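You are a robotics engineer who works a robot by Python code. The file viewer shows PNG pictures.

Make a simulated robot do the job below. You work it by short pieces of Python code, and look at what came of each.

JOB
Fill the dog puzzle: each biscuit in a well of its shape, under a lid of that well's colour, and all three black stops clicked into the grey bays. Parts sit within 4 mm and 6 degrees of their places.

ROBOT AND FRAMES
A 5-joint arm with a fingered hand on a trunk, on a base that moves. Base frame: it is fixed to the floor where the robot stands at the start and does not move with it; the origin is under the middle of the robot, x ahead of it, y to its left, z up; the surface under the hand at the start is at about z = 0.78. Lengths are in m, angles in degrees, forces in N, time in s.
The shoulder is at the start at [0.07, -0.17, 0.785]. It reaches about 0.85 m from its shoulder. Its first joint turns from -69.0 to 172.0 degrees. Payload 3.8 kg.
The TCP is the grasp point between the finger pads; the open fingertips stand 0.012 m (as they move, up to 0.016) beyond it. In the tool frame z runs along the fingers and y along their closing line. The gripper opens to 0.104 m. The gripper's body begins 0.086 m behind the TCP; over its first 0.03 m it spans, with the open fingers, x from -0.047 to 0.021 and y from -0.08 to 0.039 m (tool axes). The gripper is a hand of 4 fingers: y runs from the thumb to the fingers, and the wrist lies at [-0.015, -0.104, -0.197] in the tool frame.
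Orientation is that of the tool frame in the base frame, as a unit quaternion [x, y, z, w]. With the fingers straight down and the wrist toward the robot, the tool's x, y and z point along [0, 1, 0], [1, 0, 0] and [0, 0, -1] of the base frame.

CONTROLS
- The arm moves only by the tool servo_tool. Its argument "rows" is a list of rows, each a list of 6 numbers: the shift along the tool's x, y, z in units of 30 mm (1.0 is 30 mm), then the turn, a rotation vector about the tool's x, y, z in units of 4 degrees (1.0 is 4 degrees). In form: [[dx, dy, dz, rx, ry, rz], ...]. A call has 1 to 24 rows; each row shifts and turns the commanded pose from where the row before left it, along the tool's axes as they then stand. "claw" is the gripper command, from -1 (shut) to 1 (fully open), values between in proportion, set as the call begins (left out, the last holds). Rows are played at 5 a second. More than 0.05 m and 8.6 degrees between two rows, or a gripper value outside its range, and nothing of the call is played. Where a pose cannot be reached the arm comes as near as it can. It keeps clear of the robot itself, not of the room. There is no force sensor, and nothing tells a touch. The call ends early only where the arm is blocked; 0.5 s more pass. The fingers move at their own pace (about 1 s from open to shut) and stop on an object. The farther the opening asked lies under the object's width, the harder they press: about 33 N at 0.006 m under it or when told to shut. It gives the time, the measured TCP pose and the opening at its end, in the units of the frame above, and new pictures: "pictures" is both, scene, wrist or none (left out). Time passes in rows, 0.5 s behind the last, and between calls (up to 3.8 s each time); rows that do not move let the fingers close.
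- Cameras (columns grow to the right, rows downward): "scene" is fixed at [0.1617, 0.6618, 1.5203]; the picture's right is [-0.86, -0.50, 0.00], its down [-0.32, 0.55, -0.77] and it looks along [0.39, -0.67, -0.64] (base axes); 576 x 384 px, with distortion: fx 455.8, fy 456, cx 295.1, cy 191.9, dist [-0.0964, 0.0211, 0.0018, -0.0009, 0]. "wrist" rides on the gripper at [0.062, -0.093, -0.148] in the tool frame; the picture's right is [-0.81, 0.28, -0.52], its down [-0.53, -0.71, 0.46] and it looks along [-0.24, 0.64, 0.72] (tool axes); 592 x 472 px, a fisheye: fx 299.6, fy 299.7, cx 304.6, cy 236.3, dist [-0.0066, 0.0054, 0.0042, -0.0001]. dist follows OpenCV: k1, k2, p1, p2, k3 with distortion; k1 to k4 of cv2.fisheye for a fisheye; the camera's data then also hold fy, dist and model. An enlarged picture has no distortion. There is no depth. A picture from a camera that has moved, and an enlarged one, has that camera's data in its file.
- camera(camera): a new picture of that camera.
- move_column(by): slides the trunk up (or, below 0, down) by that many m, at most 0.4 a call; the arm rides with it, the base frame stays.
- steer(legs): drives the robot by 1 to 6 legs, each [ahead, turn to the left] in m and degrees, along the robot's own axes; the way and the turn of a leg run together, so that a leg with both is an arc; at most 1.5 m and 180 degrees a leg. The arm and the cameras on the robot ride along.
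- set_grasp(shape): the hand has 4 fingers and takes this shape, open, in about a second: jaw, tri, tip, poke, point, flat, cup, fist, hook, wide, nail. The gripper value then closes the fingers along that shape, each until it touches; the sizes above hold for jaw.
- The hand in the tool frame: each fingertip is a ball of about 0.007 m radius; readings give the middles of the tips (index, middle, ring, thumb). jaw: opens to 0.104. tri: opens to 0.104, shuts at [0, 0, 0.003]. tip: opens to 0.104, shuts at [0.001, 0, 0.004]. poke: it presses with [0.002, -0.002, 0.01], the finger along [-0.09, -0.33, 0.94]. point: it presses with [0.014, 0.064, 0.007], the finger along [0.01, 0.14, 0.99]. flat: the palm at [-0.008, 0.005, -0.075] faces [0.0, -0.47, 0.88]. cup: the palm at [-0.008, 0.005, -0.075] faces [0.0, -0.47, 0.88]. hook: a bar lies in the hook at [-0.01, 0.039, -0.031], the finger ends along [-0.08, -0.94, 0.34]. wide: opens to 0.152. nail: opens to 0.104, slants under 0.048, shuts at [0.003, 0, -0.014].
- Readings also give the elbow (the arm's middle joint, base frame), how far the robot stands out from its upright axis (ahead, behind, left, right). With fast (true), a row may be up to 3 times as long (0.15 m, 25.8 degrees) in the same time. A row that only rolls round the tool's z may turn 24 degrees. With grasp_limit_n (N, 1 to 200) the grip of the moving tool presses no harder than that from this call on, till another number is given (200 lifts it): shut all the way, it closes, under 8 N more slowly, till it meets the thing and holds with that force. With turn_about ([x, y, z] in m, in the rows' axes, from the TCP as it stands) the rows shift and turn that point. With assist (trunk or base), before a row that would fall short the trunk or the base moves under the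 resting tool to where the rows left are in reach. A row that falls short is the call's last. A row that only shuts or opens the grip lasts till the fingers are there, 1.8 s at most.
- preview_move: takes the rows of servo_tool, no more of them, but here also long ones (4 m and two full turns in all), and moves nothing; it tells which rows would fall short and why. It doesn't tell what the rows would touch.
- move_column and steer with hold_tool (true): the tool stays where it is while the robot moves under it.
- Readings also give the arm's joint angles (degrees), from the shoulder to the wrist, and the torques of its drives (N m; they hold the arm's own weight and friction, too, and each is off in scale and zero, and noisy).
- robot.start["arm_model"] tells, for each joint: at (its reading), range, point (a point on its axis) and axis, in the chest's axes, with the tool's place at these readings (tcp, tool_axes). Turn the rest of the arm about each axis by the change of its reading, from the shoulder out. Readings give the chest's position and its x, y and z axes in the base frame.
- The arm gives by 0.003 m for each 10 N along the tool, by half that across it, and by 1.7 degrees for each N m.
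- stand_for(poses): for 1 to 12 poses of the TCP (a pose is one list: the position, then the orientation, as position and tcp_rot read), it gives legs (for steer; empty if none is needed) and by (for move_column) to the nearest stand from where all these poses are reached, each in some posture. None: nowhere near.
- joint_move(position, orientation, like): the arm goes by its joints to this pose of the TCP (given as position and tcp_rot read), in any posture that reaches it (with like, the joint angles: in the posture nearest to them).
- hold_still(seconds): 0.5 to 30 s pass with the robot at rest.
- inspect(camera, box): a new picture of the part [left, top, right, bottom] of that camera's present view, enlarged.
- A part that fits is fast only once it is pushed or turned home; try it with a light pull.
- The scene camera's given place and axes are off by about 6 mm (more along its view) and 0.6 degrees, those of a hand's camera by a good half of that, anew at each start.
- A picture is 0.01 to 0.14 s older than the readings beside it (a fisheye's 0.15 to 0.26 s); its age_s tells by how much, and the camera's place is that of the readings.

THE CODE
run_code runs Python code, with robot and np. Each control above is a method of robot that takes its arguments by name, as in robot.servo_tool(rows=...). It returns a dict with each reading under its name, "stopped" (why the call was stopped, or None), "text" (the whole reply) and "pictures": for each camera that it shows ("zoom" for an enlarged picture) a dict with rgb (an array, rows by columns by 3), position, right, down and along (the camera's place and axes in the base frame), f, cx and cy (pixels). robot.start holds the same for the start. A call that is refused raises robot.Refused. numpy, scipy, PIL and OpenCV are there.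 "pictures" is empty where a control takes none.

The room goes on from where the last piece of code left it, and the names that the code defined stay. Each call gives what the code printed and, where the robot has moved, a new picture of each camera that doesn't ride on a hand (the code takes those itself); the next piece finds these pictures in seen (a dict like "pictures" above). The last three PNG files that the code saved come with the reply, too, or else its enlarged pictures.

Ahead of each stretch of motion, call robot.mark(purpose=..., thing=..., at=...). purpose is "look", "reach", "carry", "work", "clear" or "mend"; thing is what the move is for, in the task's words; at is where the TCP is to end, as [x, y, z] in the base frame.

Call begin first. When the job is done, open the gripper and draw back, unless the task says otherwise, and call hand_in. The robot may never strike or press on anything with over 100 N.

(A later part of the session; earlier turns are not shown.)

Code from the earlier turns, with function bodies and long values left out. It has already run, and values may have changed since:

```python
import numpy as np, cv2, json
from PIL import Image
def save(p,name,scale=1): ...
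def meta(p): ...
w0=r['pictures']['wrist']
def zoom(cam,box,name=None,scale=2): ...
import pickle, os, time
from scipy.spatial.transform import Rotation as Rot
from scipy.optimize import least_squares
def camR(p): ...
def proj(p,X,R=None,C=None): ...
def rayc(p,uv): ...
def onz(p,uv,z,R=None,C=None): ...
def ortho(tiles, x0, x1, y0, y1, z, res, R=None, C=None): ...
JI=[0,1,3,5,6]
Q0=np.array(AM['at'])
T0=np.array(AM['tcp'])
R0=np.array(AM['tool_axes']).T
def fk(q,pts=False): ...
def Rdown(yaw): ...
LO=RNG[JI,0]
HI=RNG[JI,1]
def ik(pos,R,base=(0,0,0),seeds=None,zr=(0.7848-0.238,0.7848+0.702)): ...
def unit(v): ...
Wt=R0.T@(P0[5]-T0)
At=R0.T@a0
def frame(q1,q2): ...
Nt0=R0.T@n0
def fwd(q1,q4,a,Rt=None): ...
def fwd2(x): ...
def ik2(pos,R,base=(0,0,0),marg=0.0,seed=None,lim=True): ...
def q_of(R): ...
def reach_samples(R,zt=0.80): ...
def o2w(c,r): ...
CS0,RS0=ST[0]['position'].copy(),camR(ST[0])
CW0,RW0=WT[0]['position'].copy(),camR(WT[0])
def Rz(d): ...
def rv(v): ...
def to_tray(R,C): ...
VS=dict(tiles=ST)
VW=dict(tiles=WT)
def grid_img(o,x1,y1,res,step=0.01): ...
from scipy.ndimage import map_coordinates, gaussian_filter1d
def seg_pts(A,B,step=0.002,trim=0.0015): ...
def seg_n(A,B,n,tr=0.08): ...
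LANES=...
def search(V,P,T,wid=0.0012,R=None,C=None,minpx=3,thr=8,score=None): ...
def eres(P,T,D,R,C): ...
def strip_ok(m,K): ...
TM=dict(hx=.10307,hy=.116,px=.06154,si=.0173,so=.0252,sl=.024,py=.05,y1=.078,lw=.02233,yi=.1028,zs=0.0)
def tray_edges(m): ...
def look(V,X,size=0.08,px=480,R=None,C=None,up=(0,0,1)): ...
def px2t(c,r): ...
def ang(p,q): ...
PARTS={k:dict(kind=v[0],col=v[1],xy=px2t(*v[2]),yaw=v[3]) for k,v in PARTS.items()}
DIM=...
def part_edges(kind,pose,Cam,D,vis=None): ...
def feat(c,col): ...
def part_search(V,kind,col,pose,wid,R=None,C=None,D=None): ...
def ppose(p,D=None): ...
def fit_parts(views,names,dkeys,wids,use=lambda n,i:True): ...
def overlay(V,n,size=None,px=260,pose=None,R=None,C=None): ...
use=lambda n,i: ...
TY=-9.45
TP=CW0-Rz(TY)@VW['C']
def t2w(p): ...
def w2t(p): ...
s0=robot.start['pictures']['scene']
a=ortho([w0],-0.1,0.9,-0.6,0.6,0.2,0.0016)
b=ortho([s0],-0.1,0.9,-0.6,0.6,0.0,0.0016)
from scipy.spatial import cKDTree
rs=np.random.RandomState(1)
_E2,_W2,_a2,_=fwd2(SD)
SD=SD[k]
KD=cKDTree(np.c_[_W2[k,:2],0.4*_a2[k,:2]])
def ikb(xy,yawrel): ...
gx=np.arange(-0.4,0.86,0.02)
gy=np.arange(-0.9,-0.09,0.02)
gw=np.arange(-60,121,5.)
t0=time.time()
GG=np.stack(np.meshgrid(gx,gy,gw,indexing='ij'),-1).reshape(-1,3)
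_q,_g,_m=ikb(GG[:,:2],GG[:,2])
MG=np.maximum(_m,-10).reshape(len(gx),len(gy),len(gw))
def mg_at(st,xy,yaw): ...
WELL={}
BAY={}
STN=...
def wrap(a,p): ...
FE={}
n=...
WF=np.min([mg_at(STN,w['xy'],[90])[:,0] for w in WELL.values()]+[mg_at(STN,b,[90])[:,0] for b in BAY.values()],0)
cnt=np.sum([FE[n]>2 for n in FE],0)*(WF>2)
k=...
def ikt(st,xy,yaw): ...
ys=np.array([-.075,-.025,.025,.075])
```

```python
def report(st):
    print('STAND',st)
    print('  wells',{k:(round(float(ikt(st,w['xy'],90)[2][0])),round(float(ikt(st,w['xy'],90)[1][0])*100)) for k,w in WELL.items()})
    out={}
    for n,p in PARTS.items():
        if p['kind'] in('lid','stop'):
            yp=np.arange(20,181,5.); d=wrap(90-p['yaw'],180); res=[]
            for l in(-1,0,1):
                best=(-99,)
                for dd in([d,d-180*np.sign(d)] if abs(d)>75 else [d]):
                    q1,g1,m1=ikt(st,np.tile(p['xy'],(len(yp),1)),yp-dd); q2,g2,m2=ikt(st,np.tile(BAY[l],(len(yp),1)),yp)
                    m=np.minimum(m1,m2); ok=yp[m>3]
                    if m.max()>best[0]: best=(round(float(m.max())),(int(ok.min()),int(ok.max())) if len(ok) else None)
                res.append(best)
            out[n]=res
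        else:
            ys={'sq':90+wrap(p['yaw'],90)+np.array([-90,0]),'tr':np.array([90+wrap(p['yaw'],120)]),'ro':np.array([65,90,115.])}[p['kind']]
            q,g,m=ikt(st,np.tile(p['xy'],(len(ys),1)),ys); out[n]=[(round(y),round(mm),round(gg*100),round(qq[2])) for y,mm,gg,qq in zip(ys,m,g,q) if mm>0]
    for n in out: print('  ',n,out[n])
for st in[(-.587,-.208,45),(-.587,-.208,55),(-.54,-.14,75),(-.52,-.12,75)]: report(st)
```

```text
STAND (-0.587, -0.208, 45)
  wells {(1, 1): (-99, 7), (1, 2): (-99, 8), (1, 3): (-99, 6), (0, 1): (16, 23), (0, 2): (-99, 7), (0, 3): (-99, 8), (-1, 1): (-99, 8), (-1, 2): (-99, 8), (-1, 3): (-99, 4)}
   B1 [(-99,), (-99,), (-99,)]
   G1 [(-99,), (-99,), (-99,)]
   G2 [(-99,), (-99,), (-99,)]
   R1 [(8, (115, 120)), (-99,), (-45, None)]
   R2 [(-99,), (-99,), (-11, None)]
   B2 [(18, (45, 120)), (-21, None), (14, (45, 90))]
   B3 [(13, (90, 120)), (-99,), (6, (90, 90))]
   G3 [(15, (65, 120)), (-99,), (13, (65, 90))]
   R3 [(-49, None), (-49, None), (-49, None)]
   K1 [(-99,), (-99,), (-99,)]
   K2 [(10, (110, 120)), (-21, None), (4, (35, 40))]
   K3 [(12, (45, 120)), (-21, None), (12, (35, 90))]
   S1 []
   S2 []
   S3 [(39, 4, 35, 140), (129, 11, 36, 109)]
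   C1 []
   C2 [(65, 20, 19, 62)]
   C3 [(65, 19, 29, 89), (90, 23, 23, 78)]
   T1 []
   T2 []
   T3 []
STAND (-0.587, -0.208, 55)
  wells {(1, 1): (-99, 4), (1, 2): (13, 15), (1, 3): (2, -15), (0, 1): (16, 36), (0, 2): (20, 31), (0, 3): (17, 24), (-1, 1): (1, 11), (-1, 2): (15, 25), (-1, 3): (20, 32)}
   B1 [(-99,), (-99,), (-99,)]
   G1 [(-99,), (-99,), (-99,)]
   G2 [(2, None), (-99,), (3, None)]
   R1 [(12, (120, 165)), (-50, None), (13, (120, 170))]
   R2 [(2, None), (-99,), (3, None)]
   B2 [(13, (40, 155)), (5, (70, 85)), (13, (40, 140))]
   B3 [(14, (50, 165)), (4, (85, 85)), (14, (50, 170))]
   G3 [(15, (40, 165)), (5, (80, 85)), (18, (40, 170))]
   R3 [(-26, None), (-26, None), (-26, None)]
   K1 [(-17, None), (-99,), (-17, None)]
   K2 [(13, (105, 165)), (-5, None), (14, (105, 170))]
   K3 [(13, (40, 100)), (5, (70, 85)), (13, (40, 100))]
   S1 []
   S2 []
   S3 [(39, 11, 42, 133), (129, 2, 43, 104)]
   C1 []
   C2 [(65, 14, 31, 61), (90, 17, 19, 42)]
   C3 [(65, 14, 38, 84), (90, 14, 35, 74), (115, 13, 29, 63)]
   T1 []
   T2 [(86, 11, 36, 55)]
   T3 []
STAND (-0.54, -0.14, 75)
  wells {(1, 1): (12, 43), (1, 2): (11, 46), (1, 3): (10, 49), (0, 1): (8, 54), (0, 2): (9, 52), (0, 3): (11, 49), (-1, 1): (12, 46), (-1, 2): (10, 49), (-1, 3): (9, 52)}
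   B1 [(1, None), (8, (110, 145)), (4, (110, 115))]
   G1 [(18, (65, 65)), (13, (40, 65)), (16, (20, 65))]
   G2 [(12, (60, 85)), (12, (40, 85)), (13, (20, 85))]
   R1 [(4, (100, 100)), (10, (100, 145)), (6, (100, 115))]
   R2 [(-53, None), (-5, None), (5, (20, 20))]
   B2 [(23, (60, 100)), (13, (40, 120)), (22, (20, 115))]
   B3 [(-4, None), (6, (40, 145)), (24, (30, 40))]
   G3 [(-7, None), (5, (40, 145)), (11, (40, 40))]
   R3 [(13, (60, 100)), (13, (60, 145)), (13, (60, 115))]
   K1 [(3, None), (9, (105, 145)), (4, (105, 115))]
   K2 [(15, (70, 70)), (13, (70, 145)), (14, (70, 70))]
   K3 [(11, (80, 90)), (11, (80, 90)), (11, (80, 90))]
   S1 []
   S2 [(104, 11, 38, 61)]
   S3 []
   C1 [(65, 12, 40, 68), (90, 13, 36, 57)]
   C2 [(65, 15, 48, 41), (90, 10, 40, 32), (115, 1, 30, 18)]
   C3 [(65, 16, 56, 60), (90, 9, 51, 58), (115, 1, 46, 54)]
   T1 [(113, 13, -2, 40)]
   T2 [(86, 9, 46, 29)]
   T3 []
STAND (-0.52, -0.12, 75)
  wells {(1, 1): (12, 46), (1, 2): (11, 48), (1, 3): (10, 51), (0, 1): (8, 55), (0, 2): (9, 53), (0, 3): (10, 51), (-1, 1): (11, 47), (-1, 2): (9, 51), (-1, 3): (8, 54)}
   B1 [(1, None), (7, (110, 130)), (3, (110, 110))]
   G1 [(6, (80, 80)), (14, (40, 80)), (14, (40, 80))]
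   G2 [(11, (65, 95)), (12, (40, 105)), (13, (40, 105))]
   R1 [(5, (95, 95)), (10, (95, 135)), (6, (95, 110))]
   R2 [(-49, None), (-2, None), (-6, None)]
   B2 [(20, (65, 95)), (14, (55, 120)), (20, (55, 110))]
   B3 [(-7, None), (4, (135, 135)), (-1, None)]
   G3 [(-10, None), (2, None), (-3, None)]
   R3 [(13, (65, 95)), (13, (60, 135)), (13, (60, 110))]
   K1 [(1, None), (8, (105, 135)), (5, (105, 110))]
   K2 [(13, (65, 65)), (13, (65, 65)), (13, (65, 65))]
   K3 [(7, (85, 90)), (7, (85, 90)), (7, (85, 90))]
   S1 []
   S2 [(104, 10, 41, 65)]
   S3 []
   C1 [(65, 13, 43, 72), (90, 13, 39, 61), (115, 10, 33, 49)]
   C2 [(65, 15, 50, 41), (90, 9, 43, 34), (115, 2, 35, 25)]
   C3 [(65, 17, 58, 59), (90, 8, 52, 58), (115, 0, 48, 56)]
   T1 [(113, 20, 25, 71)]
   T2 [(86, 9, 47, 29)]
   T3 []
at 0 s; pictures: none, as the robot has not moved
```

```python
_g2=ikb(GG[:,:2]+[.002,0],GG[:,2])[1]; _g3=ikb(GG[:,:2]+[0,.002],GG[:,2])[1]
GRAD=np.hypot(_g2-_g,_g3-_g)/.002
MG=np.maximum(np.minimum(np.minimum(_m,12*(2.4-GRAD)),(0.62-_g)*200),-10).reshape(len(gx),len(gy),len(gw))
STN=np.stack(np.meshgrid(np.arange(-0.66,-0.43,0.02),np.arange(-0.44,0.31,0.02),np.arange(30,111,5.),indexing='ij'),-1).reshape(-1,3)
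def opq(n,tgt,ST_=None):
    ST_=STN if ST_ is None else ST_; p=PARTS[n]
    if p['kind'] in('lid','stop'):
        yp=np.arange(45,136,5.); d=wrap(90-p['yaw'],180); sg=1 if tgt else -1
        pl=mg_at(ST_,BAY[tgt],yp)
        if p['kind']=='lid': pl=np.minimum(pl,mg_at(ST_,BAY[tgt]+[0,sg*.053],yp))
        return np.max([np.minimum(mg_at(ST_,p['xy'],yp-dd),pl).max(1) for dd in([d,d-180*np.sign(d)] if abs(d)>75 else [d])],0)
    ys={'sq':90+wrap(p['yaw'],90)+np.array([-90,0]),'tr':np.array([90+wrap(p['yaw'],120)]),'ro':np.arange(40,140,5.)}[p['kind']]
    return np.minimum(mg_at(ST_,p['xy'],ys).max(1),mg_at(ST_,WELL[tgt]['xy'],[90])[:,0])
OPS={'S3':(-1,2),'T3':(0,2),'T2':(1,3),'C3':(0,1),'C2':(-1,3),'S2':(0,3),'S1':(1,1),'C1':(1,2),'T1':(-1,1),
     'G1':0,'B1':0,'R3':0,'K1':0,'B2':1,'R2':1,'G2':1,'K2':1,'R1':-1,'G3':-1,'B3':-1,'K3':-1}
QO={n:opq(n,t) for n,t in OPS.items()}
def best(grp,k=4,Q=None):
    q=np.min([(Q or QO)[n] for n in grp],0); print(grp)
    for i in np.argsort(-q)[:k]: print('   ',np.round(STN[i],2),round(q[i],1),{n:round((Q or QO)[n][i]) for n in grp})
best(['T3']); best(['S3','T3']); best(['S3','T2','C3','C2']); best(['S3','T2','C3','C2','T3']); best(['S2','S1','C1','T1']); best(['S2','S1','C1','T1','G1','B1','R3','K1']);best(['G1','B1','R3','K1'])
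best(['B2','R2','G2','K2']); best(['R1','G3','B3','K3']); best(['B2','R2','G2','K2','R1','G3','B3','K3'])
```

```text
['T3']
    [ -0.66  -0.44 100.  ] 7.6 {'T3': 8}
    [ -0.66  -0.28 105.  ] 7.4 {'T3': 7}
    [ -0.66  -0.3  105.  ] 7.2 {'T3': 7}
    [ -0.66  -0.42 100.  ] 7.2 {'T3': 7}
['S3', 'T3']
    [-0.66 -0.44 90.  ] 6.1 {'S3': 6, 'T3': 6}
    [-0.64 -0.44 90.  ] 5.7 {'S3': 6, 'T3': 6}
    [-0.66 -0.44 85.  ] 5.6 {'S3': 7, 'T3': 6}
    [-0.62 -0.44 90.  ] 5.4 {'S3': 6, 'T3': 5}
['S3', 'T2', 'C3', 'C2']
    [-0.52 -0.44 90.  ] 13.0 {'S3': 13, 'T2': 13, 'C3': 13, 'C2': 13}
    [-0.5  -0.44 90.  ] 12.8 {'S3': 13, 'T2': 13, 'C3': 13, 'C2': 13}
    [-0.48 -0.44 80.  ] 10.0 {'S3': 10, 'T2': 12, 'C3': 13, 'C2': 13}
    [-0.5  -0.44 80.  ] 9.9 {'S3': 10, 'T2': 12, 'C3': 13, 'C2': 13}
['S3', 'T2', 'C3', 'C2', 'T3']
    [-0.62 -0.44 90.  ] 5.1 {'S3': 6, 'T2': 5, 'C3': 13, 'C2': 6, 'T3': 5}
    [-0.6  -0.44 90.  ] 5.1 {'S3': 6, 'T2': 10, 'C3': 13, 'C2': 9, 'T3': 5}
    [-0.6  -0.44 95.  ] 4.8 {'S3': 5, 'T2': 8, 'C3': 13, 'C2': 9, 'T3': 6}
    [-0.62 -0.42 90.  ] 4.7 {'S3': 5, 'T2': 6, 'C3': 13, 'C2': 8, 'T3': 5}
['S2', 'S1', 'C1', 'T1']
    [-0.5  -0.18 90.  ] 10.5 {'S2': 10, 'S1': 13, 'C1': 13, 'T1': 10}
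    [-0.52 -0.16 90.  ] 10.3 {'S2': 10, 'S1': 12, 'C1': 13, 'T1': 11}
    [ -0.44  -0.28 100.  ] 10.2 {'S2': 10, 'S1': 13, 'C1': 13, 'T1': 12}
    [-0.44 -0.18 90.  ] 9.9 {'S2': 10, 'S1': 12, 'C1': 12, 'T1': 13}
['S2', 'S1', 'C1', 'T1', 'G1', 'B1', 'R3', 'K1']
    [-0.44 -0.22 95.  ] 5.0 {'S2': 8, 'S1': 13, 'C1': 11, 'T1': 14, 'G1': 6, 'B1': 5, 'R3': 11, 'K1': 7}
    [-0.46 -0.2  85.  ] 5.0 {'S2': 10, 'S1': 12, 'C1': 12, 'T1': 7, 'G1': 5, 'B1': 5, 'R3': 13, 'K1': 8}
    [-0.44 -0.22 85.  ] 4.9 {'S2': 11, 'S1': 13, 'C1': 12, 'T1': 6, 'G1': 8, 'B1': 5, 'R3': 13, 'K1': 8}
    [-0.48 -0.16 90.  ] 4.6 {'S2': 8, 'S1': 12, 'C1': 12, 'T1': 11, 'G1': 5, 'B1': 5, 'R3': 10, 'K1': 8}
['G1', 'B1', 'R3', 'K1']
    [-0.44 -0.2  75.  ] 6.6 {'G1': 7, 'B1': 8, 'R3': 10, 'K1': 12}
    [-0.48 -0.1  65.  ] 6.4 {'G1': 7, 'B1': 6, 'R3': 9, 'K1': 10}
    [-0.44 -0.28 90.  ] 6.3 {'G1': 8, 'B1': 6, 'R3': 13, 'K1': 9}
    [-0.46 -0.14 70.  ] 6.2 {'G1': 6, 'B1': 6, 'R3': 9, 'K1': 10}
['B2', 'R2', 'G2', 'K2']
    [-0.48 -0.16 50.  ] 9.2 {'B2': 13, 'R2': 9, 'G2': 9, 'K2': 12}
    [-0.46 -0.12 45.  ] 8.5 {'B2': 13, 'R2': 9, 'G2': 9, 'K2': 12}
    [-0.46 -0.16 50.  ] 8.4 {'B2': 13, 'R2': 8, 'G2': 10, 'K2': 11}
    [-0.48 -0.18 55.  ] 8.2 {'B2': 14, 'R2': 8, 'G2': 10, 'K2': 9}
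['R1', 'G3', 'B3', 'K3']
    [-0.56 -0.02 35.  ] 9.4 {'R1': 9, 'G3': 13, 'B3': 12, 'K3': 11}
    [-0.6  -0.22 60.  ] 9.4 {'R1': 9, 'G3': 12, 'B3': 13, 'K3': 13}
    [-0.58 -0.1  45.  ] 9.4 {'R1': 9, 'G3': 13, 'B3': 13, 'K3': 13}
    [-0.56 -0.06 40.  ] 9.3 {'R1': 9, 'G3': 12, 'B3': 13, 'K3': 12}
['B2', 'R2', 'G2', 'K2', 'R1', 'G3', 'B3', 'K3']
    [-0.5  -0.22 60.  ] 7.6 {'B2': 14, 'R2': 8, 'G2': 8, 'K2': 9, 'R1': 9, 'G3': 8, 'B3': 10, 'K3': 10}
    [-0.5  -0.14 50.  ] 7.5 {'B2': 13, 'R2': 8, 'G2': 7, 'K2': 12, 'R1': 8, 'G3': 8, 'B3': 10, 'K3': 9}
    [-0.5 -0.2 55. ] 7.3 {'B2': 13, 'R2': 9, 'G2': 7, 'K2': 12, 'R1': 8, 'G3': 8, 'B3': 12, 'K3': 8}
    [-0.5  -0.18 55.  ] 7.2 {'B2': 13, 'R2': 8, 'G2': 7, 'K2': 11, 'R1': 8, 'G3': 7, 'B3': 10, 'K3': 9}
at 0 s; pictures: none, as the robot has not moved
```

```python
print('bin foot',onz(s0,np.array([[472,158],[510,175],[535,165]]),0.0),'sink',onz(s0,np.array([[505,45],[576,70]]),0.8))
STN=np.stack(np.meshgrid(np.arange(-0.70,-0.5,0.01),np.arange(-0.56,-0.3,0.01),np.arange(70,106,2.5),indexing='ij'),-1).reshape(-1,3)
QA={n:opq(n,OPS[n]) for n in['S3','T2','C3','C2','T3']}; best(list(QA),8,QA)
for st in[(-.60,-.44,90),(-.60,-.48,87.5)]:
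    print(st)
    for n,ys in(('S3',[39,129]),('T3',[108.9]),('T2',[85.6]),('C3',[60,90]),('C2',[60,90])):
        for y in ys:
            q,g,m=ikt(st,PARTS[n]['xy'],y); print('  ',n,y,np.round(q[0]),np.round(g,3),np.round(m))
    for k in[(-1,2),(0,2),(1,3),(0,1),(-1,3)]:
        q,g,m=ikt(st,WELL[k]['xy'],90); print('  ',k,np.round(q[0]),np.round(g,3),np.round(m))
```

```text
bin foot [[ 0.354  -1.729   0.    ]
 [ 0.1241 -1.6744  0.    ]
 [ 0.0097 -1.8543  0.    ]] sink [[ 0.3239 -1.4149  0.8   ]
 [ 0.0273 -1.3103  0.8   ]]
['S3', 'T2', 'C3', 'C2', 'T3']
    [ -0.53  -0.56 100.  ] 9.1 {'S3': 9, 'T2': 10, 'C3': 12, 'C2': 11, 'T3': 9}
    [ -0.52  -0.56 100.  ] 9.1 {'S3': 10, 'T2': 11, 'C3': 12, 'C2': 11, 'T3': 9}
    [ -0.51  -0.56 100.  ] 9.1 {'S3': 10, 'T2': 11, 'C3': 12, 'C2': 11, 'T3': 9}
    [ -0.54  -0.55 100.  ] 8.8 {'S3': 9, 'T2': 10, 'C3': 12, 'C2': 10, 'T3': 9}
    [-0.53 -0.56 97.5 ] 8.8 {'S3': 10, 'T2': 9, 'C3': 12, 'C2': 10, 'T3': 9}
    [ -0.53  -0.55 100.  ] 8.8 {'S3': 9, 'T2': 11, 'C3': 12, 'C2': 11, 'T3': 9}
    [-0.52 -0.56 97.5 ] 8.7 {'S3': 10, 'T2': 10, 'C3': 12, 'C2': 11, 'T3': 9}
    [ -0.52  -0.55 100.  ] 8.7 {'S3': 9, 'T2': 11, 'C3': 12, 'C2': 11, 'T3': 9}
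(-0.6, -0.44, 90)
   S3 39 [-33.  45.  97. -48.  81.] [0.566] [33.]
   S3 129 [-60.  88.  87.  26.  55.] [0.473] [6.]
   T3 108.9 [-61.  61.  83.  20.  45.] [0.562] [5.]
   T2 85.6 [-52.  73.  37.  50.  77.] [0.439] [14.]
   C3 60 [-55.  85.  66.   7. 109.] [0.449] [11.]
   C3 90 [-53.  86.  52.  38.  86.] [0.407] [13.]
   C2 60 [-56.  86.  42.  31. 111.] [0.38] [10.]
   C2 90 [-53.  96.   8.  82.  96.] [0.19] [-99.]
   (-1, 2) [-53. 110.  82.   8. 110.] [0.36] [13.]
   (0, 2) [-53. 100.  73.  17. 100.] [0.383] [13.]
   (1, 3) [-53. 103.  57.  33. 103.] [0.327] [13.]
   (0, 1) [-53.  92.  74.  16.  92.] [0.424] [13.]
   (-1, 3) [-53. 100.  86.   4. 100.] [0.402] [13.]
(-0.6, -0.48, 87.5)
   S3 39 [-88. 129. 106. -52. 177.] [0.5] [-22.]
   S3 129 [-57.  97.  89.  25.  63.] [0.435] [9.]
   T3 108.9 [-60.  69.  89.  14.  51.] [0.536] [6.]
   T2 85.6 [-53.  80.  45.  44.  82.] [0.42] [13.]
   C3 60 [-58.  95.  68.   6. 118.] [0.411] [8.]
   C3 90 [-53.  95.  55.  37.  93.] [0.364] [13.]
   C2 60 [-58.  95.  44.  29. 118.] [0.345] [8.]
   C2 90 [-53. 102.  16.  75. 100.] [0.185] [-99.]
   (-1, 2) [-52. 121.  78.  13. 119.] [0.301] [14.]
   (0, 2) [-52. 111.  71.  21. 109.] [0.327] [14.]
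   (1, 3) [-52. 128.   3.  89. 126.] [-0.029] [-14.]
   (0, 1) [-53. 102.  75.  17. 100.] [0.375] [13.]
   (-1, 3) [-52. 112.  84.   7. 110.] [0.35] [14.]
at 0 s; pictures: none, as the robot has not moved
```

```python
LOG=[]
def rec(r,tag=''):
    global LAST
    LAST={k:v for k,v in r.items() if k not in('pictures','text')}; LAST['tag']=tag; LOG.append(LAST); return r
def show(r=None):
    r=r or LAST
    print('t',r['t'],'stop',r['stopped'],'pos',r['position'],'rv',np.round(np.degrees(Rot.from_matrix(Rot.from_quat(r['tcp_rot']).as_matrix()@Rdown(0).T).as_rotvec()),2),'gap',r['finger_gap'],'q',r['joint angles'],'chest',r['chest position'])
rec(robot.start,'start')
def mark(purpose,thing,at_t): robot.mark(purpose=purpose,thing=thing,at=[round(float(v),4) for v in t2w(at_t)])
mark('reach','square biscuit',np.r_[PARTS['S3']['xy'],-0.016])
r=rec(robot.set_grasp(shape='tip')); print(r['text'])
r=rec(robot.move_column(by=0.4)); print(r['text'])
```

```text
t: 0.9
position: [0.5961, -0.0415, 1.0321]
tcp_rot: [0.707, 0.707, 0.0, 0.0]
finger_gap: 0.1028
shape: tip
fingertips: [[0.0009, 0.0575, 0.0032], [-0.0095, -0.004, -0.0413], [-0.025, -0.0065, -0.0502], [-0.0006, -0.0586, 0.0025]]
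joint angles: [127.0, -10.6, 0.0, 20.4, 0.0, -110.4, 10.6]
joint torques: [19.26, 2.09, 0.86, 4.19, -0.27, 0.5, 0.29]
elbow: [0.3193, -0.1054, 1.012]
trunk travel left (down, up): [-0.238, 0.702]
robot x, y, heading: [-0.003, 0.0018, -0.0]
stands out: [0.664, 0.272, 0.309, 0.309]
chest position: [0.0008, 0.0002, 0.7848]
chest axes: [[1.0, 0.0, 0.0], [0.0, 1.0, 0.0001], [0.0, -0.0001, 1.0]]
t: 6.0
position: [0.5964, -0.0419, 1.4323]
tcp_rot: [0.707, 0.707, 0.001, 0.001]
finger_gap: 0.1036
shape: tip
fingertips: [[0.0013, 0.0579, 0.0022], [-0.0088, -0.0045, -0.0466], [-0.0247, -0.0068, -0.0539], [0.0002, -0.0598, 0.002]]
joint angles: [127.3, -10.6, 0.0, 19.8, 0.0, -110.1, 10.6]
joint torques: [18.71, 2.28, 0.66, 4.39, -0.23, 0.49, 0.33]
elbow: [0.3166, -0.1075, 1.4112]
trunk travel left (down, up): [-0.638, 0.302]
robot x, y, heading: [-0.003, 0.0018, -0.0]
stands out: [0.665, 0.272, 0.309, 0.309]
chest position: [-0.0006, -0.0002, 1.1854]
chest axes: [[1.0, 0.0, -0.0001], [0.0, 1.0, 0.0001], [0.0001, -0.0001, 1.0]]
at 6 s; pictures: scene
```

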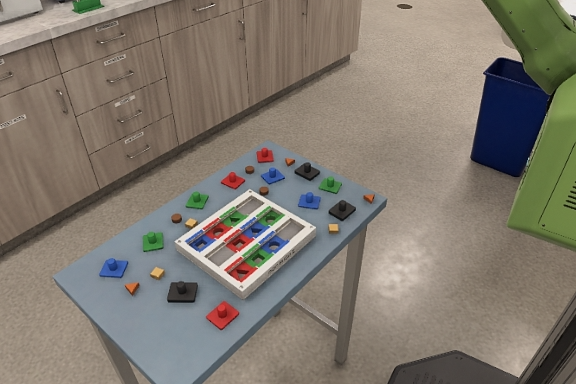

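```python
WRAW={k:v for k,v in w0.items() if k!='rgb'}; SRAW={k:v for k,v in s0.items() if k!='rgb'}
def tcp_read(r=None):
    r=r or LAST; return Rot.from_quat(r['tcp_rot']).as_matrix(),np.array(r['position'])
HE_R=R0.T@RW0; HE_R=Rdown(0).T@RW0; HE_t=np.array([0.062,-0.093,-0.148])
def cam_pred(r=None):
    R,p=tcp_read(r); return Rz(TY).T@R@HE_R, w2t(p+R@HE_t)
def shoot(cam,groups,R=None,C=None,raw=True):
    """groups: list of (points in the tray frame, box size px)"""
    if cam=='scene': R,C,P,W,H,asp=VS['R'],VS['C'],SRAW,576,384,2/3
    else:
        if R is None: R,C=cam_pred()
        P,W,H,asp=WRAW,592,472,1
    V=dict(tiles=[],R=R.copy(),C=C.copy(),cam=cam,read=LAST)
    if raw: V['tiles'].append(robot.camera(camera=cam)['pictures'][cam])
    for pts,bs in groups:
        uv=proj(P,np.atleast_2d(pts),R,C); k=(uv[:,0]>-10)&(uv[:,0]<W+10)&(uv[:,1]>-10)&(uv[:,1]<H+10)
        if not k.any(): continue
        lo=np.maximum(uv[k].min(0)-5,0); hi=np.minimum(uv[k].max(0)+5,[W,H]); b=np.array([bs,bs*asp]); n=np.maximum(1,np.ceil((hi-lo-8)/(b-8))).astype(int)
        for i in range(n[0]):
            for j in range(n[1]):
                c=np.where(n>1,lo+b/2+(hi-lo-b)*np.array([i,j])/np.maximum(n-1,1),(lo+hi)/2); a=np.clip(c-b/2,0,np.array([W,H])-b)
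                if ((uv[k]>=a)&(uv[k]<=a+b)).all(1).sum()<min(max(1,k.sum()*0.03),8): continue
                try: V['tiles'].append(zoom(cam,[int(a[0]),int(a[1]),int(a[0]+b[0]),int(a[1]+b[1])]))
                except robot.Refused as e: print('refused',e)
    return V
TE=tray_edges(TM)
def fit_cam(V,wids=(0.003,0.0015,0.0008,0.0005),prior=(0.004,0.4),verbose=True,mask=None):
    P,T,K=TE; R0_,C0_=V['R'].copy(),V['C'].copy(); x=np.zeros(6)
    for wid in wids:
        m=search(V,P,T,wid); ok=strip_ok(m,K)
        if mask is not None: ok&=mask
        if ok.sum()<25: V['n']=int(ok.sum()); V['R'],V['C']=R0_,C0_; print('fit_cam: too few',ok.sum()); return V
        def f(x): return np.r_[eres(P[ok],T[ok],m['D'][ok],rv(x[3:])@R0_,C0_+x[:3]/1000),0.1*x[:3]/(prior[0]*1000),0.1*x[3:]/prior[1]]
        r=least_squares(f,x,loss='cauchy',f_scale=max(0.1,wid*150)); x=r.x; V['R']=rv(x[3:])@R0_; V['C']=C0_+x[:3]/1000
    V['n']=int((np.abs(r.fun[:-6])<0.25).sum()); V['res']=float(np.median(np.abs(r.fun[:-6]))); V['cov']=np.linalg.inv(r.jac.T@r.jac)*0.3**2
    if verbose: print('cam fit',V['cam'],'n',V['n'],'of',ok.sum(),'res %.3f'%V['res'],'shift',np.round(x,2),'sd',np.round(np.sqrt(np.diag(V['cov'])),2))
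    return V
VW['read']=LOG[0]; VW['cam']='wrist'; VS['cam']='scene'
CAL=[dict(R=VW['R'],C=VW['C'],read=LOG[0],cov=np.diag([.3,.3,.3,.04,.04,.04])**2)]
V=shoot('wrist',[(TE[0],98)]); print(len(V['tiles']),meta(V['tiles'][0])['position'],t2w(V['C'])); fit_cam(V,(0.006,0.003,0.0015,0.0008))
CAL.append({k:V[k] for k in('R','C','read','cov')})
save(V['tiles'][0],'w.png',2)
stA=(-.55,-.50,97.5)
for n,ys in(('S3',[39,129]),('T3',[108.9]),('T2',[85.6]),('C3',[60,90]),('C2',[60,90])):
    for y in ys:
        q,g,m=ikt(stA,PARTS[n]['xy'],y); print('  ',n,y,np.round(q[0]),np.round(g,3),np.round(m))
for k in[(-1,2),(0,2),(1,3),(0,1),(-1,3),(0,3)]:
    q,g,m=ikt(stA,WELL[k]['xy'],90); print('  ',k,np.round(q[0]),np.round(g,3),np.round(m))
```

```text
5 [0.5054 0.0228 1.5804] [0.503  0.0201 1.58  ]
cam fit wrist n 598 of 598 res 0.036 shift [ 1.41  2.02 -3.4  -0.21  0.19 -0.05] sd [1.46 1.37 0.44 0.1  0.11 0.02]
   S3 39 [-32.  45. 103. -59.  88.] [0.546] [34.]
   S3 129 [-59.  85.  90.  18.  59.] [0.481] [7.]
   T3 108.9 [-58.  54.  88.  11.  45.] [0.578] [8.]
   T2 85.6 [-50.  66.  43.  39.  75.] [0.501] [16.]
   C3 60 [-55.  81.  70.  -2. 111.] [0.475] [11.]
   C3 90 [-52.  81.  57.  28.  87.] [0.448] [14.]
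   C2 60 [-55.  80.  48.  20. 111.] [0.434] [11.]
   C2 90 [-53.  83.  31.  55.  89.] [0.358] [13.]
   (-1, 2) [-55. 109.  82.   3. 115.] [0.372] [11.]
   (0, 2) [-54.  97.  75.  11. 104.] [0.401] [12.]
   (1, 3) [-54.  99.  60.  25. 105.] [0.36] [12.]
   (0, 1) [-53.  89.  77.   9.  95.] [0.442] [13.]
   (-1, 3) [-54. 100.  87.  -2. 106.] [0.411] [12.]
   (0, 3) [-55. 106.  70.  15. 112.] [0.356] [11.]
at 6 s; pictures: w.png
```

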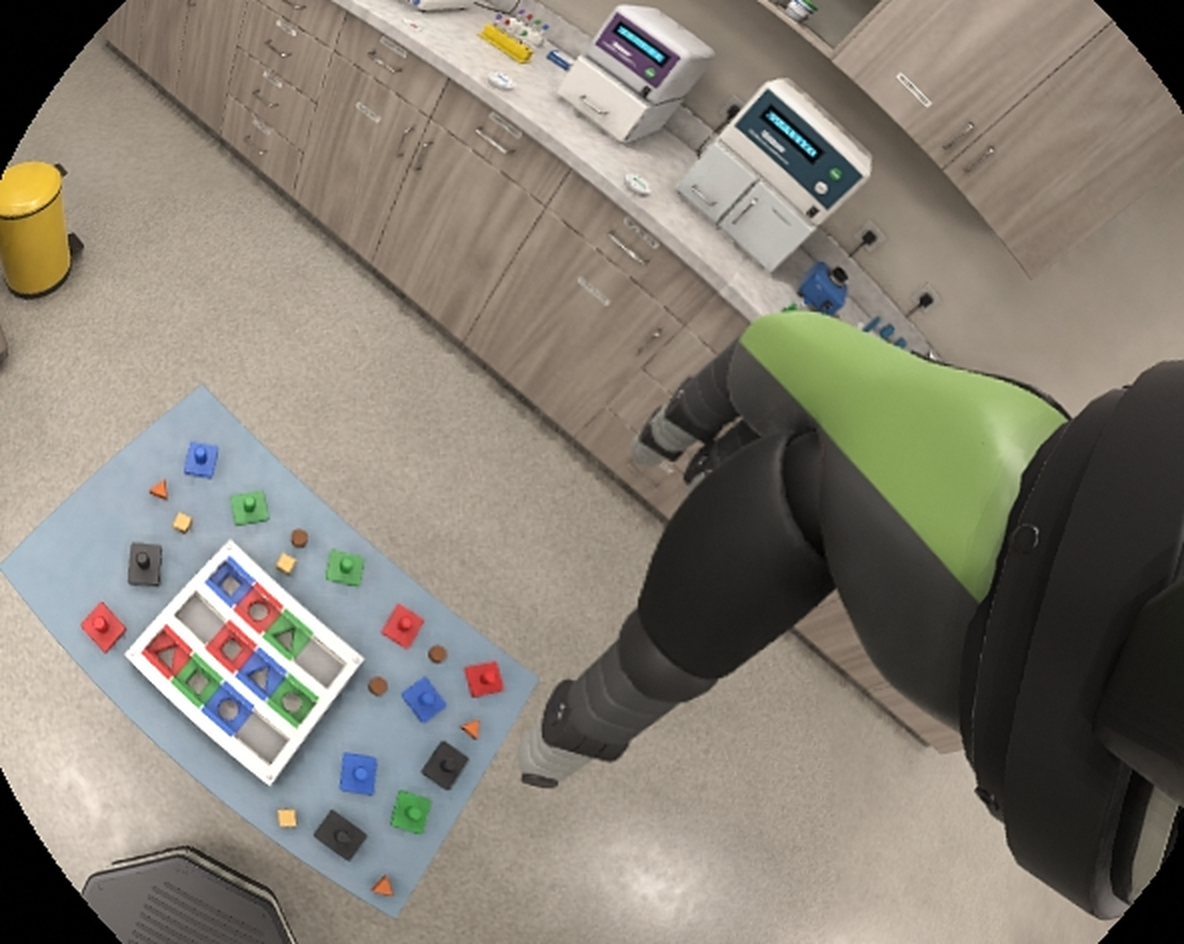

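```python
def rescale(s):
    global TE
    for k in TM: TM[k]*=s
    for k in DIM: DIM[k]*=s
    for p in PARTS.values(): p['xy']=p['xy']*s
    for w in WELL.values(): w['xy']=w['xy']*s
    for l in BAY: BAY[l]=BAY[l]*s
    for V_ in(VS,VW): V_['C']=V_['C']*s
    for c in CAL: c['C']=c['C']*s
    TE=tray_edges(TM)
rescale(1.01); print(CAL[1]['C']-CAL[0]['C'])
HE_t=np.array([0.0635,-0.0918,-0.1482])
TY=-9.45; TP=np.array([0.5961,-0.0414,1.0321])+Rdown(0)@HE_t-Rz(TY)@VW['C']; print(TP,{k:round(v*1000,2) for k,v in DIM.items()})
q,g,m=ikt(stA,PARTS['S3']['xy'],129); qB=q[0]; qA=np.array([127.3,-10.6,19.8,-110.1,10.6])
pa,pb=fk(qA)[0],fk(qB)[0]
for s in np.linspace(0,1,11):
    p,R=fk(qA+(qB-qA)*s); u=unit(pb-pa); d=(p-pa)-((p-pa)@u)*u
    print(round(s,1),np.round(p+[0,0,1.36],3),round(np.linalg.norm(d),3),np.round(R[:,2],2))
```

```text
[-0.0003 -0.0008  0.4002]
[0.6138 0.1089 0.8093] {'zt': -27.46, 'lidL': 49.54, 'lidW': 43.44, 'lidH': 5.09, 'lidK': 26.94, 'stopL': 54.57, 'stopW': 44.07, 'stopH': 9.0, 'stopK': 30.51, 'kr': 8.82, 'sqA': 20.69, 'sqH': 10.07, 'roR': 11.9, 'roH': 10.43, 'trR': 16.45, 'trH': 10.48}
0.0 [ 0.597 -0.041  1.608] 0.0 [ 0. -0. -1.]
0.1 [ 0.714 -0.134  1.487] 0.163 [ 0.04  0.15 -0.99]
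0.2 [ 0.776 -0.248  1.336] 0.288 [ 0.1   0.19 -0.98]
0.3 [ 0.772 -0.375  1.186] 0.357 [ 0.16  0.12 -0.98]
0.4 [ 0.715 -0.496  1.068] 0.371 [ 0.19 -0.05 -0.98]
0.5 [ 0.63  -0.595  0.998] 0.354 [ 0.2  -0.25 -0.95]
0.6 [ 0.55  -0.655  0.97 ] 0.328 [ 0.22 -0.41 -0.88]
0.7 [ 0.489 -0.669  0.961] 0.296 [ 0.27 -0.47 -0.84]
0.8 [ 0.442 -0.635  0.944] 0.237 [ 0.3  -0.41 -0.86]
0.9 [ 0.381 -0.562  0.911] 0.138 [ 0.24 -0.24 -0.94]
1.0 [ 0.285 -0.467  0.878] 0.0 [ 0. -0. -1.]
at 6 s; pictures: none, as the robot has not moved
```

```python
from scipy.optimize import minimize
CMD=dict(R=R0.copy(),p=T0.copy(),q=Q0[JI].copy())   # commanded pose in the chest frame
def rows_from(poses,start=None):
    R,p=start or (CMD['R'],CMD['p']); rows=[]
    for p2,R2 in poses:
        rows.append([float(v) for v in np.r_[R.T@(p2-p)/0.03,np.degrees(Rot.from_matrix(R.T@R2).as_rotvec())/4]]); R,p=R2,p2
    return rows
def resample(qf,vmax=0.044,wmax=7.5,jmax=11,nmin=1,ease=True):
    s=np.linspace(0,1,121); Q=np.array([qf(u) for u in s]); F=[fk(q) for q in Q]
    c=np.array([max(np.linalg.norm(F[i+1][0]-F[i][0])/vmax,np.degrees(Rot.from_matrix(F[i][1].T@F[i+1][1]).magnitude())/wmax,np.abs(Q[i+1]-Q[i]).max()/jmax) for i in range(len(s)-1)])+1e-9
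    L=np.r_[0,np.cumsum(c)]; n=max(nmin,1)
    while True:
        w=np.ones(n)
        if ease and n>=3: w[0]=.5; w[-1]=.3; w[-2]=min(w[-2],.7)
        if w.sum()>=L[-1]: break
        n+=1
    return [qf(u) for u in np.interp(np.cumsum(w)/w.sum()*L[-1],L,s)]
def bez(qa,qb,c):
    return lambda s: qa+(qb-qa)*s+4*s*(1-s)*(c[:5]+c[5:]*(2*s-1))
def cost(c):
    f=bez(CMD['q'],qB,c); Q=np.array([f(s) for s in np.linspace(0,1,17)]); F=[fk(q) for q in Q]
    e=sum((np.linalg.norm(F[i+1][0]-F[i][0])/.044)**2+(np.degrees(Rot.from_matrix(F[i][1].T@F[i+1][1]).magnitude())/9)**2+((Q[i+1]-Q[i])**2).sum()/20**2 for i in range(16))
    return e+(np.maximum(LO+4-Q,0)**2+np.maximum(Q-HI+4,0)**2).sum()
c=minimize(cost,np.zeros(10),method='BFGS',options=dict(maxiter=40)).x
QS=resample(bez(CMD['q'],qB,c),0.048,8.2,14); print(len(QS))
for q in QS: p,R=fk(q); print(np.round(q),np.round(p+[0,0,1.36],3),np.round(R[:,2],2))
rows=rows_from([fk(q) for q in QS])
if len(rows)<=24: print(robot.preview_move(rows=rows)['text'])
p,R=fk(qB); print(np.array(LAST['fingertips'])@R.T+p+LAST['chest position'])
```

```text
24
[ 122.  -10.   27. -111.    9.] [ 0.613 -0.048  1.596] [ 0.03  0.01 -1.  ]
[ 112.   -8.   41. -111.    5.] [ 0.642 -0.065  1.566] [ 0.08  0.02 -1.  ]
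[ 103.   -6.   54. -111.    3.] [ 0.663 -0.085  1.528] [ 0.14  0.02 -0.99]
[  94.   -5.   64. -111.    1.] [ 0.676 -0.105  1.488] [ 0.18  0.02 -0.98]
[  85.   -3.   74. -110.   -0.] [ 0.683 -0.125  1.446] [ 0.22  0.01 -0.98]
[  77.   -1.   83. -108.   -1.] [ 0.684 -0.145  1.403] [ 0.25 -0.   -0.97]
[  69.    1.   91. -106.   -2.] [ 0.68  -0.165  1.36 ] [ 0.28 -0.03 -0.96]
[  61.    3.   98. -104.   -1.] [ 0.671 -0.184  1.318] [ 0.3  -0.05 -0.95]
[  53.    5.  104. -101.   -1.] [ 0.659 -0.203  1.277] [ 0.32 -0.09 -0.94]
[ 45.   8. 110. -98.   0.] [ 0.643 -0.222  1.237] [ 0.34 -0.12 -0.93]
[ 37.  11. 115. -93.   2.] [ 0.623 -0.241  1.198] [ 0.35 -0.16 -0.92]
[ 28.  14. 119. -88.   4.] [ 0.601 -0.259  1.16 ] [ 0.36 -0.2  -0.91]
[ 19.  18. 122. -82.   7.] [ 0.577 -0.277  1.124] [ 0.37 -0.24 -0.9 ]
[ 10.  23. 124. -75.  11.] [ 0.551 -0.294  1.088] [ 0.38 -0.27 -0.89]
[  1.  28. 125. -67.  15.] [ 0.525 -0.31   1.052] [ 0.38 -0.29 -0.88]
[ -8.  34. 124. -58.  20.] [ 0.497 -0.325  1.017] [ 0.39 -0.3  -0.87]
[-17.  40. 122. -48.  25.] [ 0.469 -0.34   0.983] [ 0.38 -0.28 -0.88]
[-25.  47. 119. -38.  31.] [ 0.438 -0.356  0.951] [ 0.37 -0.25 -0.89]
[-33.  54. 115. -27.  36.] [ 0.406 -0.374  0.921] [ 0.34 -0.21 -0.92]
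[-40.  62. 109. -15.  42.] [ 0.371 -0.395  0.898] [ 0.29 -0.15 -0.95]
[-47.  70. 103.  -4.  48.] [ 0.336 -0.419  0.881] [ 0.21 -0.09 -0.97]
[-53.  78.  97.   7.  54.] [ 0.307 -0.444  0.875] [ 0.11 -0.04 -0.99]
[-57.  83.  92.  15.  57.] [ 0.291 -0.46   0.876] [ 0.03 -0.01 -1.  ]
[-59.  85.  91.  18.  59.] [ 0.285 -0.467  0.878] [ 0. -0. -1.]
every row is in reach
fingertips at the last pose, as now bent (base frame): [[0.334, -0.436, 0.701], [0.286, -0.477, 0.75], [0.292, -0.492, 0.758], [0.234, -0.498, 0.701]]
[[ 0.333  -0.4361  0.701 ]
 [ 0.2851 -0.4773  0.7497]
 [ 0.2914 -0.4921  0.7571]
 [ 0.2332 -0.4985  0.7011]]
at 6 s; pictures: scene
```

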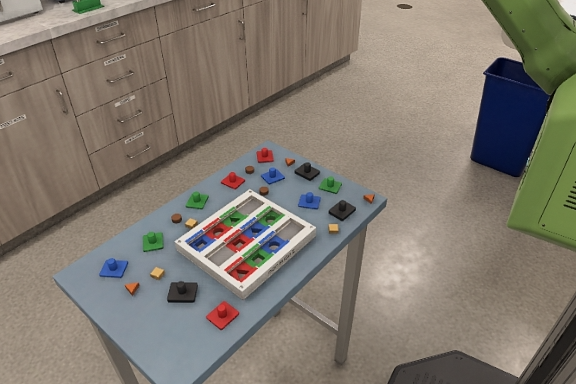

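```python
def claw(gap): return float(np.clip(-1+2*gap/0.104,-1,1))
def run_poses(poses,qend=None,gap=None,lim=None,tag=''):
    rows=rows_from(poses); kw={}
    if gap is not None: kw['claw']=claw(gap)
    if lim is not None: kw['grasp_limit_n']=lim
    for i in range(0,len(rows),24):
        r=rec(robot.servo_tool(rows=rows[i:i+24],**kw),tag); kw={}
        if r['stopped']: print('STOPPED',r['text']); raise RuntimeError('stopped')
    CMD['p'],CMD['R']=poses[-1][0].copy(),poses[-1][1].copy()
    if qend is not None: CMD['q']=np.array(qend[:5])
    LAST['cmd']=(CMD['R'].copy(),CMD['p'].copy())
    return r
def column(by,tag=''):
    r=rec(robot.move_column(by=float(by)),tag); LAST['cmd']=(CMD['R'].copy(),CMD['p'].copy()); LAST['by']=by
    if r['stopped']: print('STOPPED',r['text']); raise RuntimeError('stopped')
    return r
def cmd_err():
    Rc=np.array(LAST['chest axes']).T; R,p=tcp_read(); pc=Rc.T@(p-LAST['chest position'])
    print('vs commanded (chest frame): mm',np.round((pc-CMD['p'])*1000,1),'deg',np.round(np.degrees(Rot.from_matrix(Rc.T@R@CMD['R'].T).as_rotvec()),2),'dq',np.round(np.array(LAST['joint angles'])[JI]-CMD['q'],1))
column(0.18); show(); cmd_err()
r=run_poses([fk(q) for q in QS],qB,gap=0.032,lim=6); print(r['text']); cmd_err()
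```

```text
t 8.7 stop None pos [0.5976, -0.0416, 1.6125] rv [0. 0. 0.] gap 0.1036 q [126.8, -10.6, 0.0, 20.7, 0.0, -110.5, 10.6] chest [-0.0008, -0.0002, 1.3644]
vs commanded (chest frame): mm [ 1.6 -0.2  0.6] deg [-0.01 -0.   -0.01] dq [-0.2  0.   0.2 -0.   0. ]
t: 14.0
position: [0.2845, -0.4668, 0.8823]
tcp_rot: [0.49, 0.872, 0.001, -0.002]
finger_gap: 0.0342
shape: tip
fingertips: [[-0.0006, 0.0223, 0.0035], [-0.0088, -0.0045, -0.0466], [-0.0254, -0.0073, -0.0562], [-0.0002, -0.0233, 0.0032]]
joint angles: [-59.0, 84.7, 0.0, 90.6, 0.0, 17.8, 58.7]
joint torques: [3.57, 6.82, 0.74, 1.35, -0.25, 0.08, 0.33]
elbow: [0.0584, -0.5075, 1.323]
joints allow a turn about the tool's z of: [0.0, 0.0]
trunk travel left (down, up): [-0.818, 0.122]
robot x, y, heading: [-0.003, 0.0018, -0.0]
stands out: [0.337, 0.272, 0.309, 0.59]
chest position: [-0.0007, -0.0005, 1.3644]
chest axes: [[1.0, 0.0001, 0.0], [-0.0001, 1.0, 0.0003], [0.0, -0.0003, 1.0]]
vs commanded (chest frame): mm [0.2 0.8 0.3] deg [ 0.2   0.15 -0.17] dq [-0.  -0.2  0.1 -0.1  0.1]
at 14 s; pictures: scene
```

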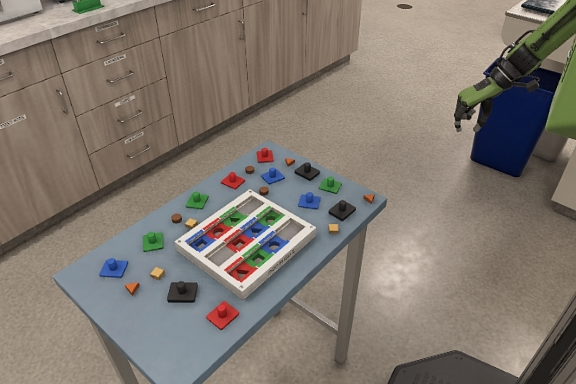

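```python
V=shoot('wrist',[(TE[0],98)]); fit_cam(V,(0.005,0.003,0.0015,0.0008))
if V['n']>150: CAL.append({k:V[k] for k in('R','C','read','cov')})
def stand_now():
    Rc=np.array(LAST['chest axes']).T; c=w2t(LAST['chest position']); return np.array([c[0],c[1],np.degrees(np.arctan2(Rc[1,0],Rc[0,0]))-TY])
st=stand_now(); print(st)
d=st[:2]-np.array(stA[:2]); hd=np.degrees(np.arctan2(d[1],d[0])); legs=[[0,float(hd-st[2])],[-float(np.linalg.norm(d)),0]]; print(legs)
r=rec(robot.steer(legs=legs),'steer'); print(r['text']); print(stand_now()); cmd_err()
```

```text
cam fit wrist n 305 of 417 res 0.073 shift [-1.87 -0.64  0.54 -0.27 -0.21 -0.14] sd [0.92 1.05 0.88 0.04 0.05 0.08]
[-0.5882 -0.2088  9.4557]
[[0, 88.01190426648482], [-0.293702629209852, 0]]
t: 19.9
position: [0.4664, -0.0437, 0.8829]
tcp_rot: [-0.247, 0.969, 0.0, -0.003]
finger_gap: 0.0342
shape: tip
fingertips: [[-0.0006, 0.0223, 0.0035], [-0.0088, -0.0045, -0.0466], [-0.0254, -0.0073, -0.0562], [-0.0002, -0.0233, 0.0032]]
joint angles: [-59.0, 84.9, 0.0, 90.4, 0.0, 18.4, 58.5]
joint torques: [3.25, 7.04, 0.74, 1.07, -0.27, 0.2, 0.36]
elbow: [0.4946, -0.275, 1.3227]
trunk travel left (down, up): [-0.817, 0.123]
robot x, y, heading: [-0.0148, -0.3043, 86.5]
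stands out: [0.339, 0.272, 0.309, 0.59]
chest position: [-0.0153, -0.3015, 1.3637]
chest axes: [[0.0568, 0.9984, -0.0014], [-0.9984, 0.0568, 0.0003], [0.0004, 0.0013, 1.0]]
[-0.5532 -0.5081 96.1939]
vs commanded (chest frame): mm [0.5 0.8 2. ] deg [0.31 0.03 0.36] dq [-0.  -0.  -0.1  0.5 -0.1]
at 20 s; pictures: scene, 075_zoom.png, 076_zoom.png
```

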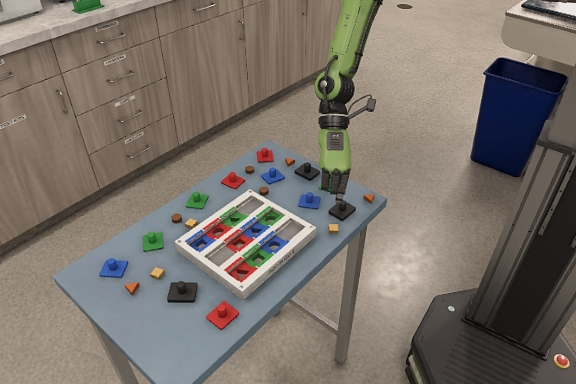

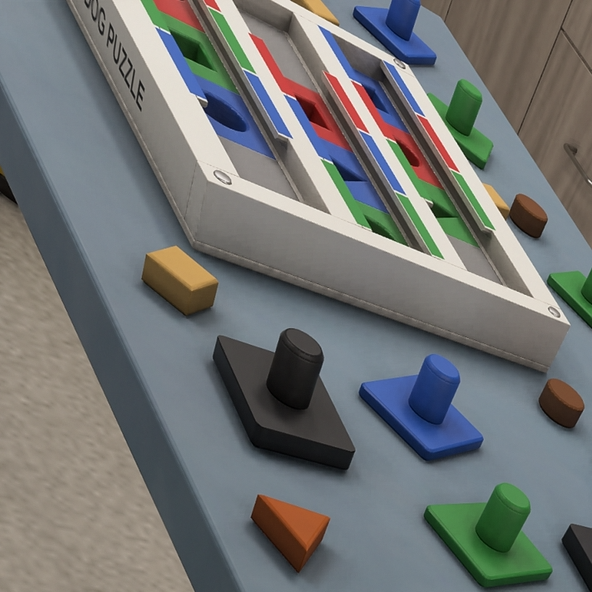

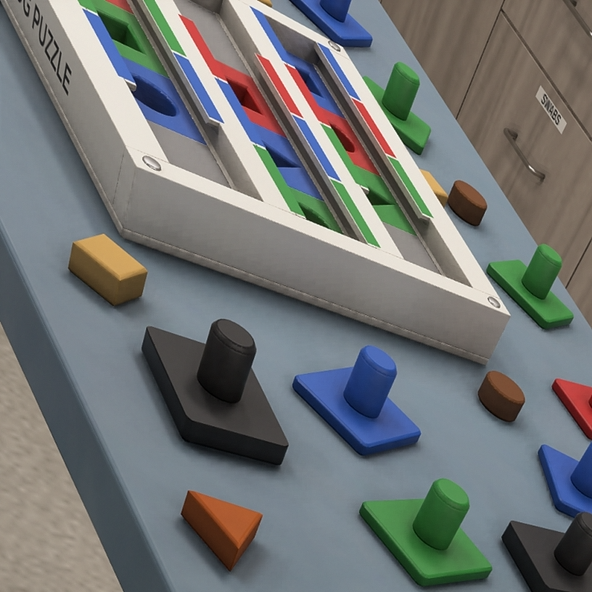

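```python
V=shoot('wrist',[]); V['tiles']+= [zoom('wrist',b) for b in([200,200,380,380],[60,60,260,260],[200,40,400,240],[40,240,240,440])]
save(V['tiles'][0],'w.png',2); save(V['tiles'][1],'w1.png',1.5)
zoom('scene',[290,170,386,234],'s.png')
print(w2t(LAST['position']),PARTS['S3'])
```

```text
[-0.1203 -0.1747  0.0736] {'kind': 'sq', 'col': 'y', 'xy': array([-0.124 , -0.1565]), 'yaw': np.float64(-140.95175976350617)}
at 20 s; pictures: w.png, w1.png, s.png
```

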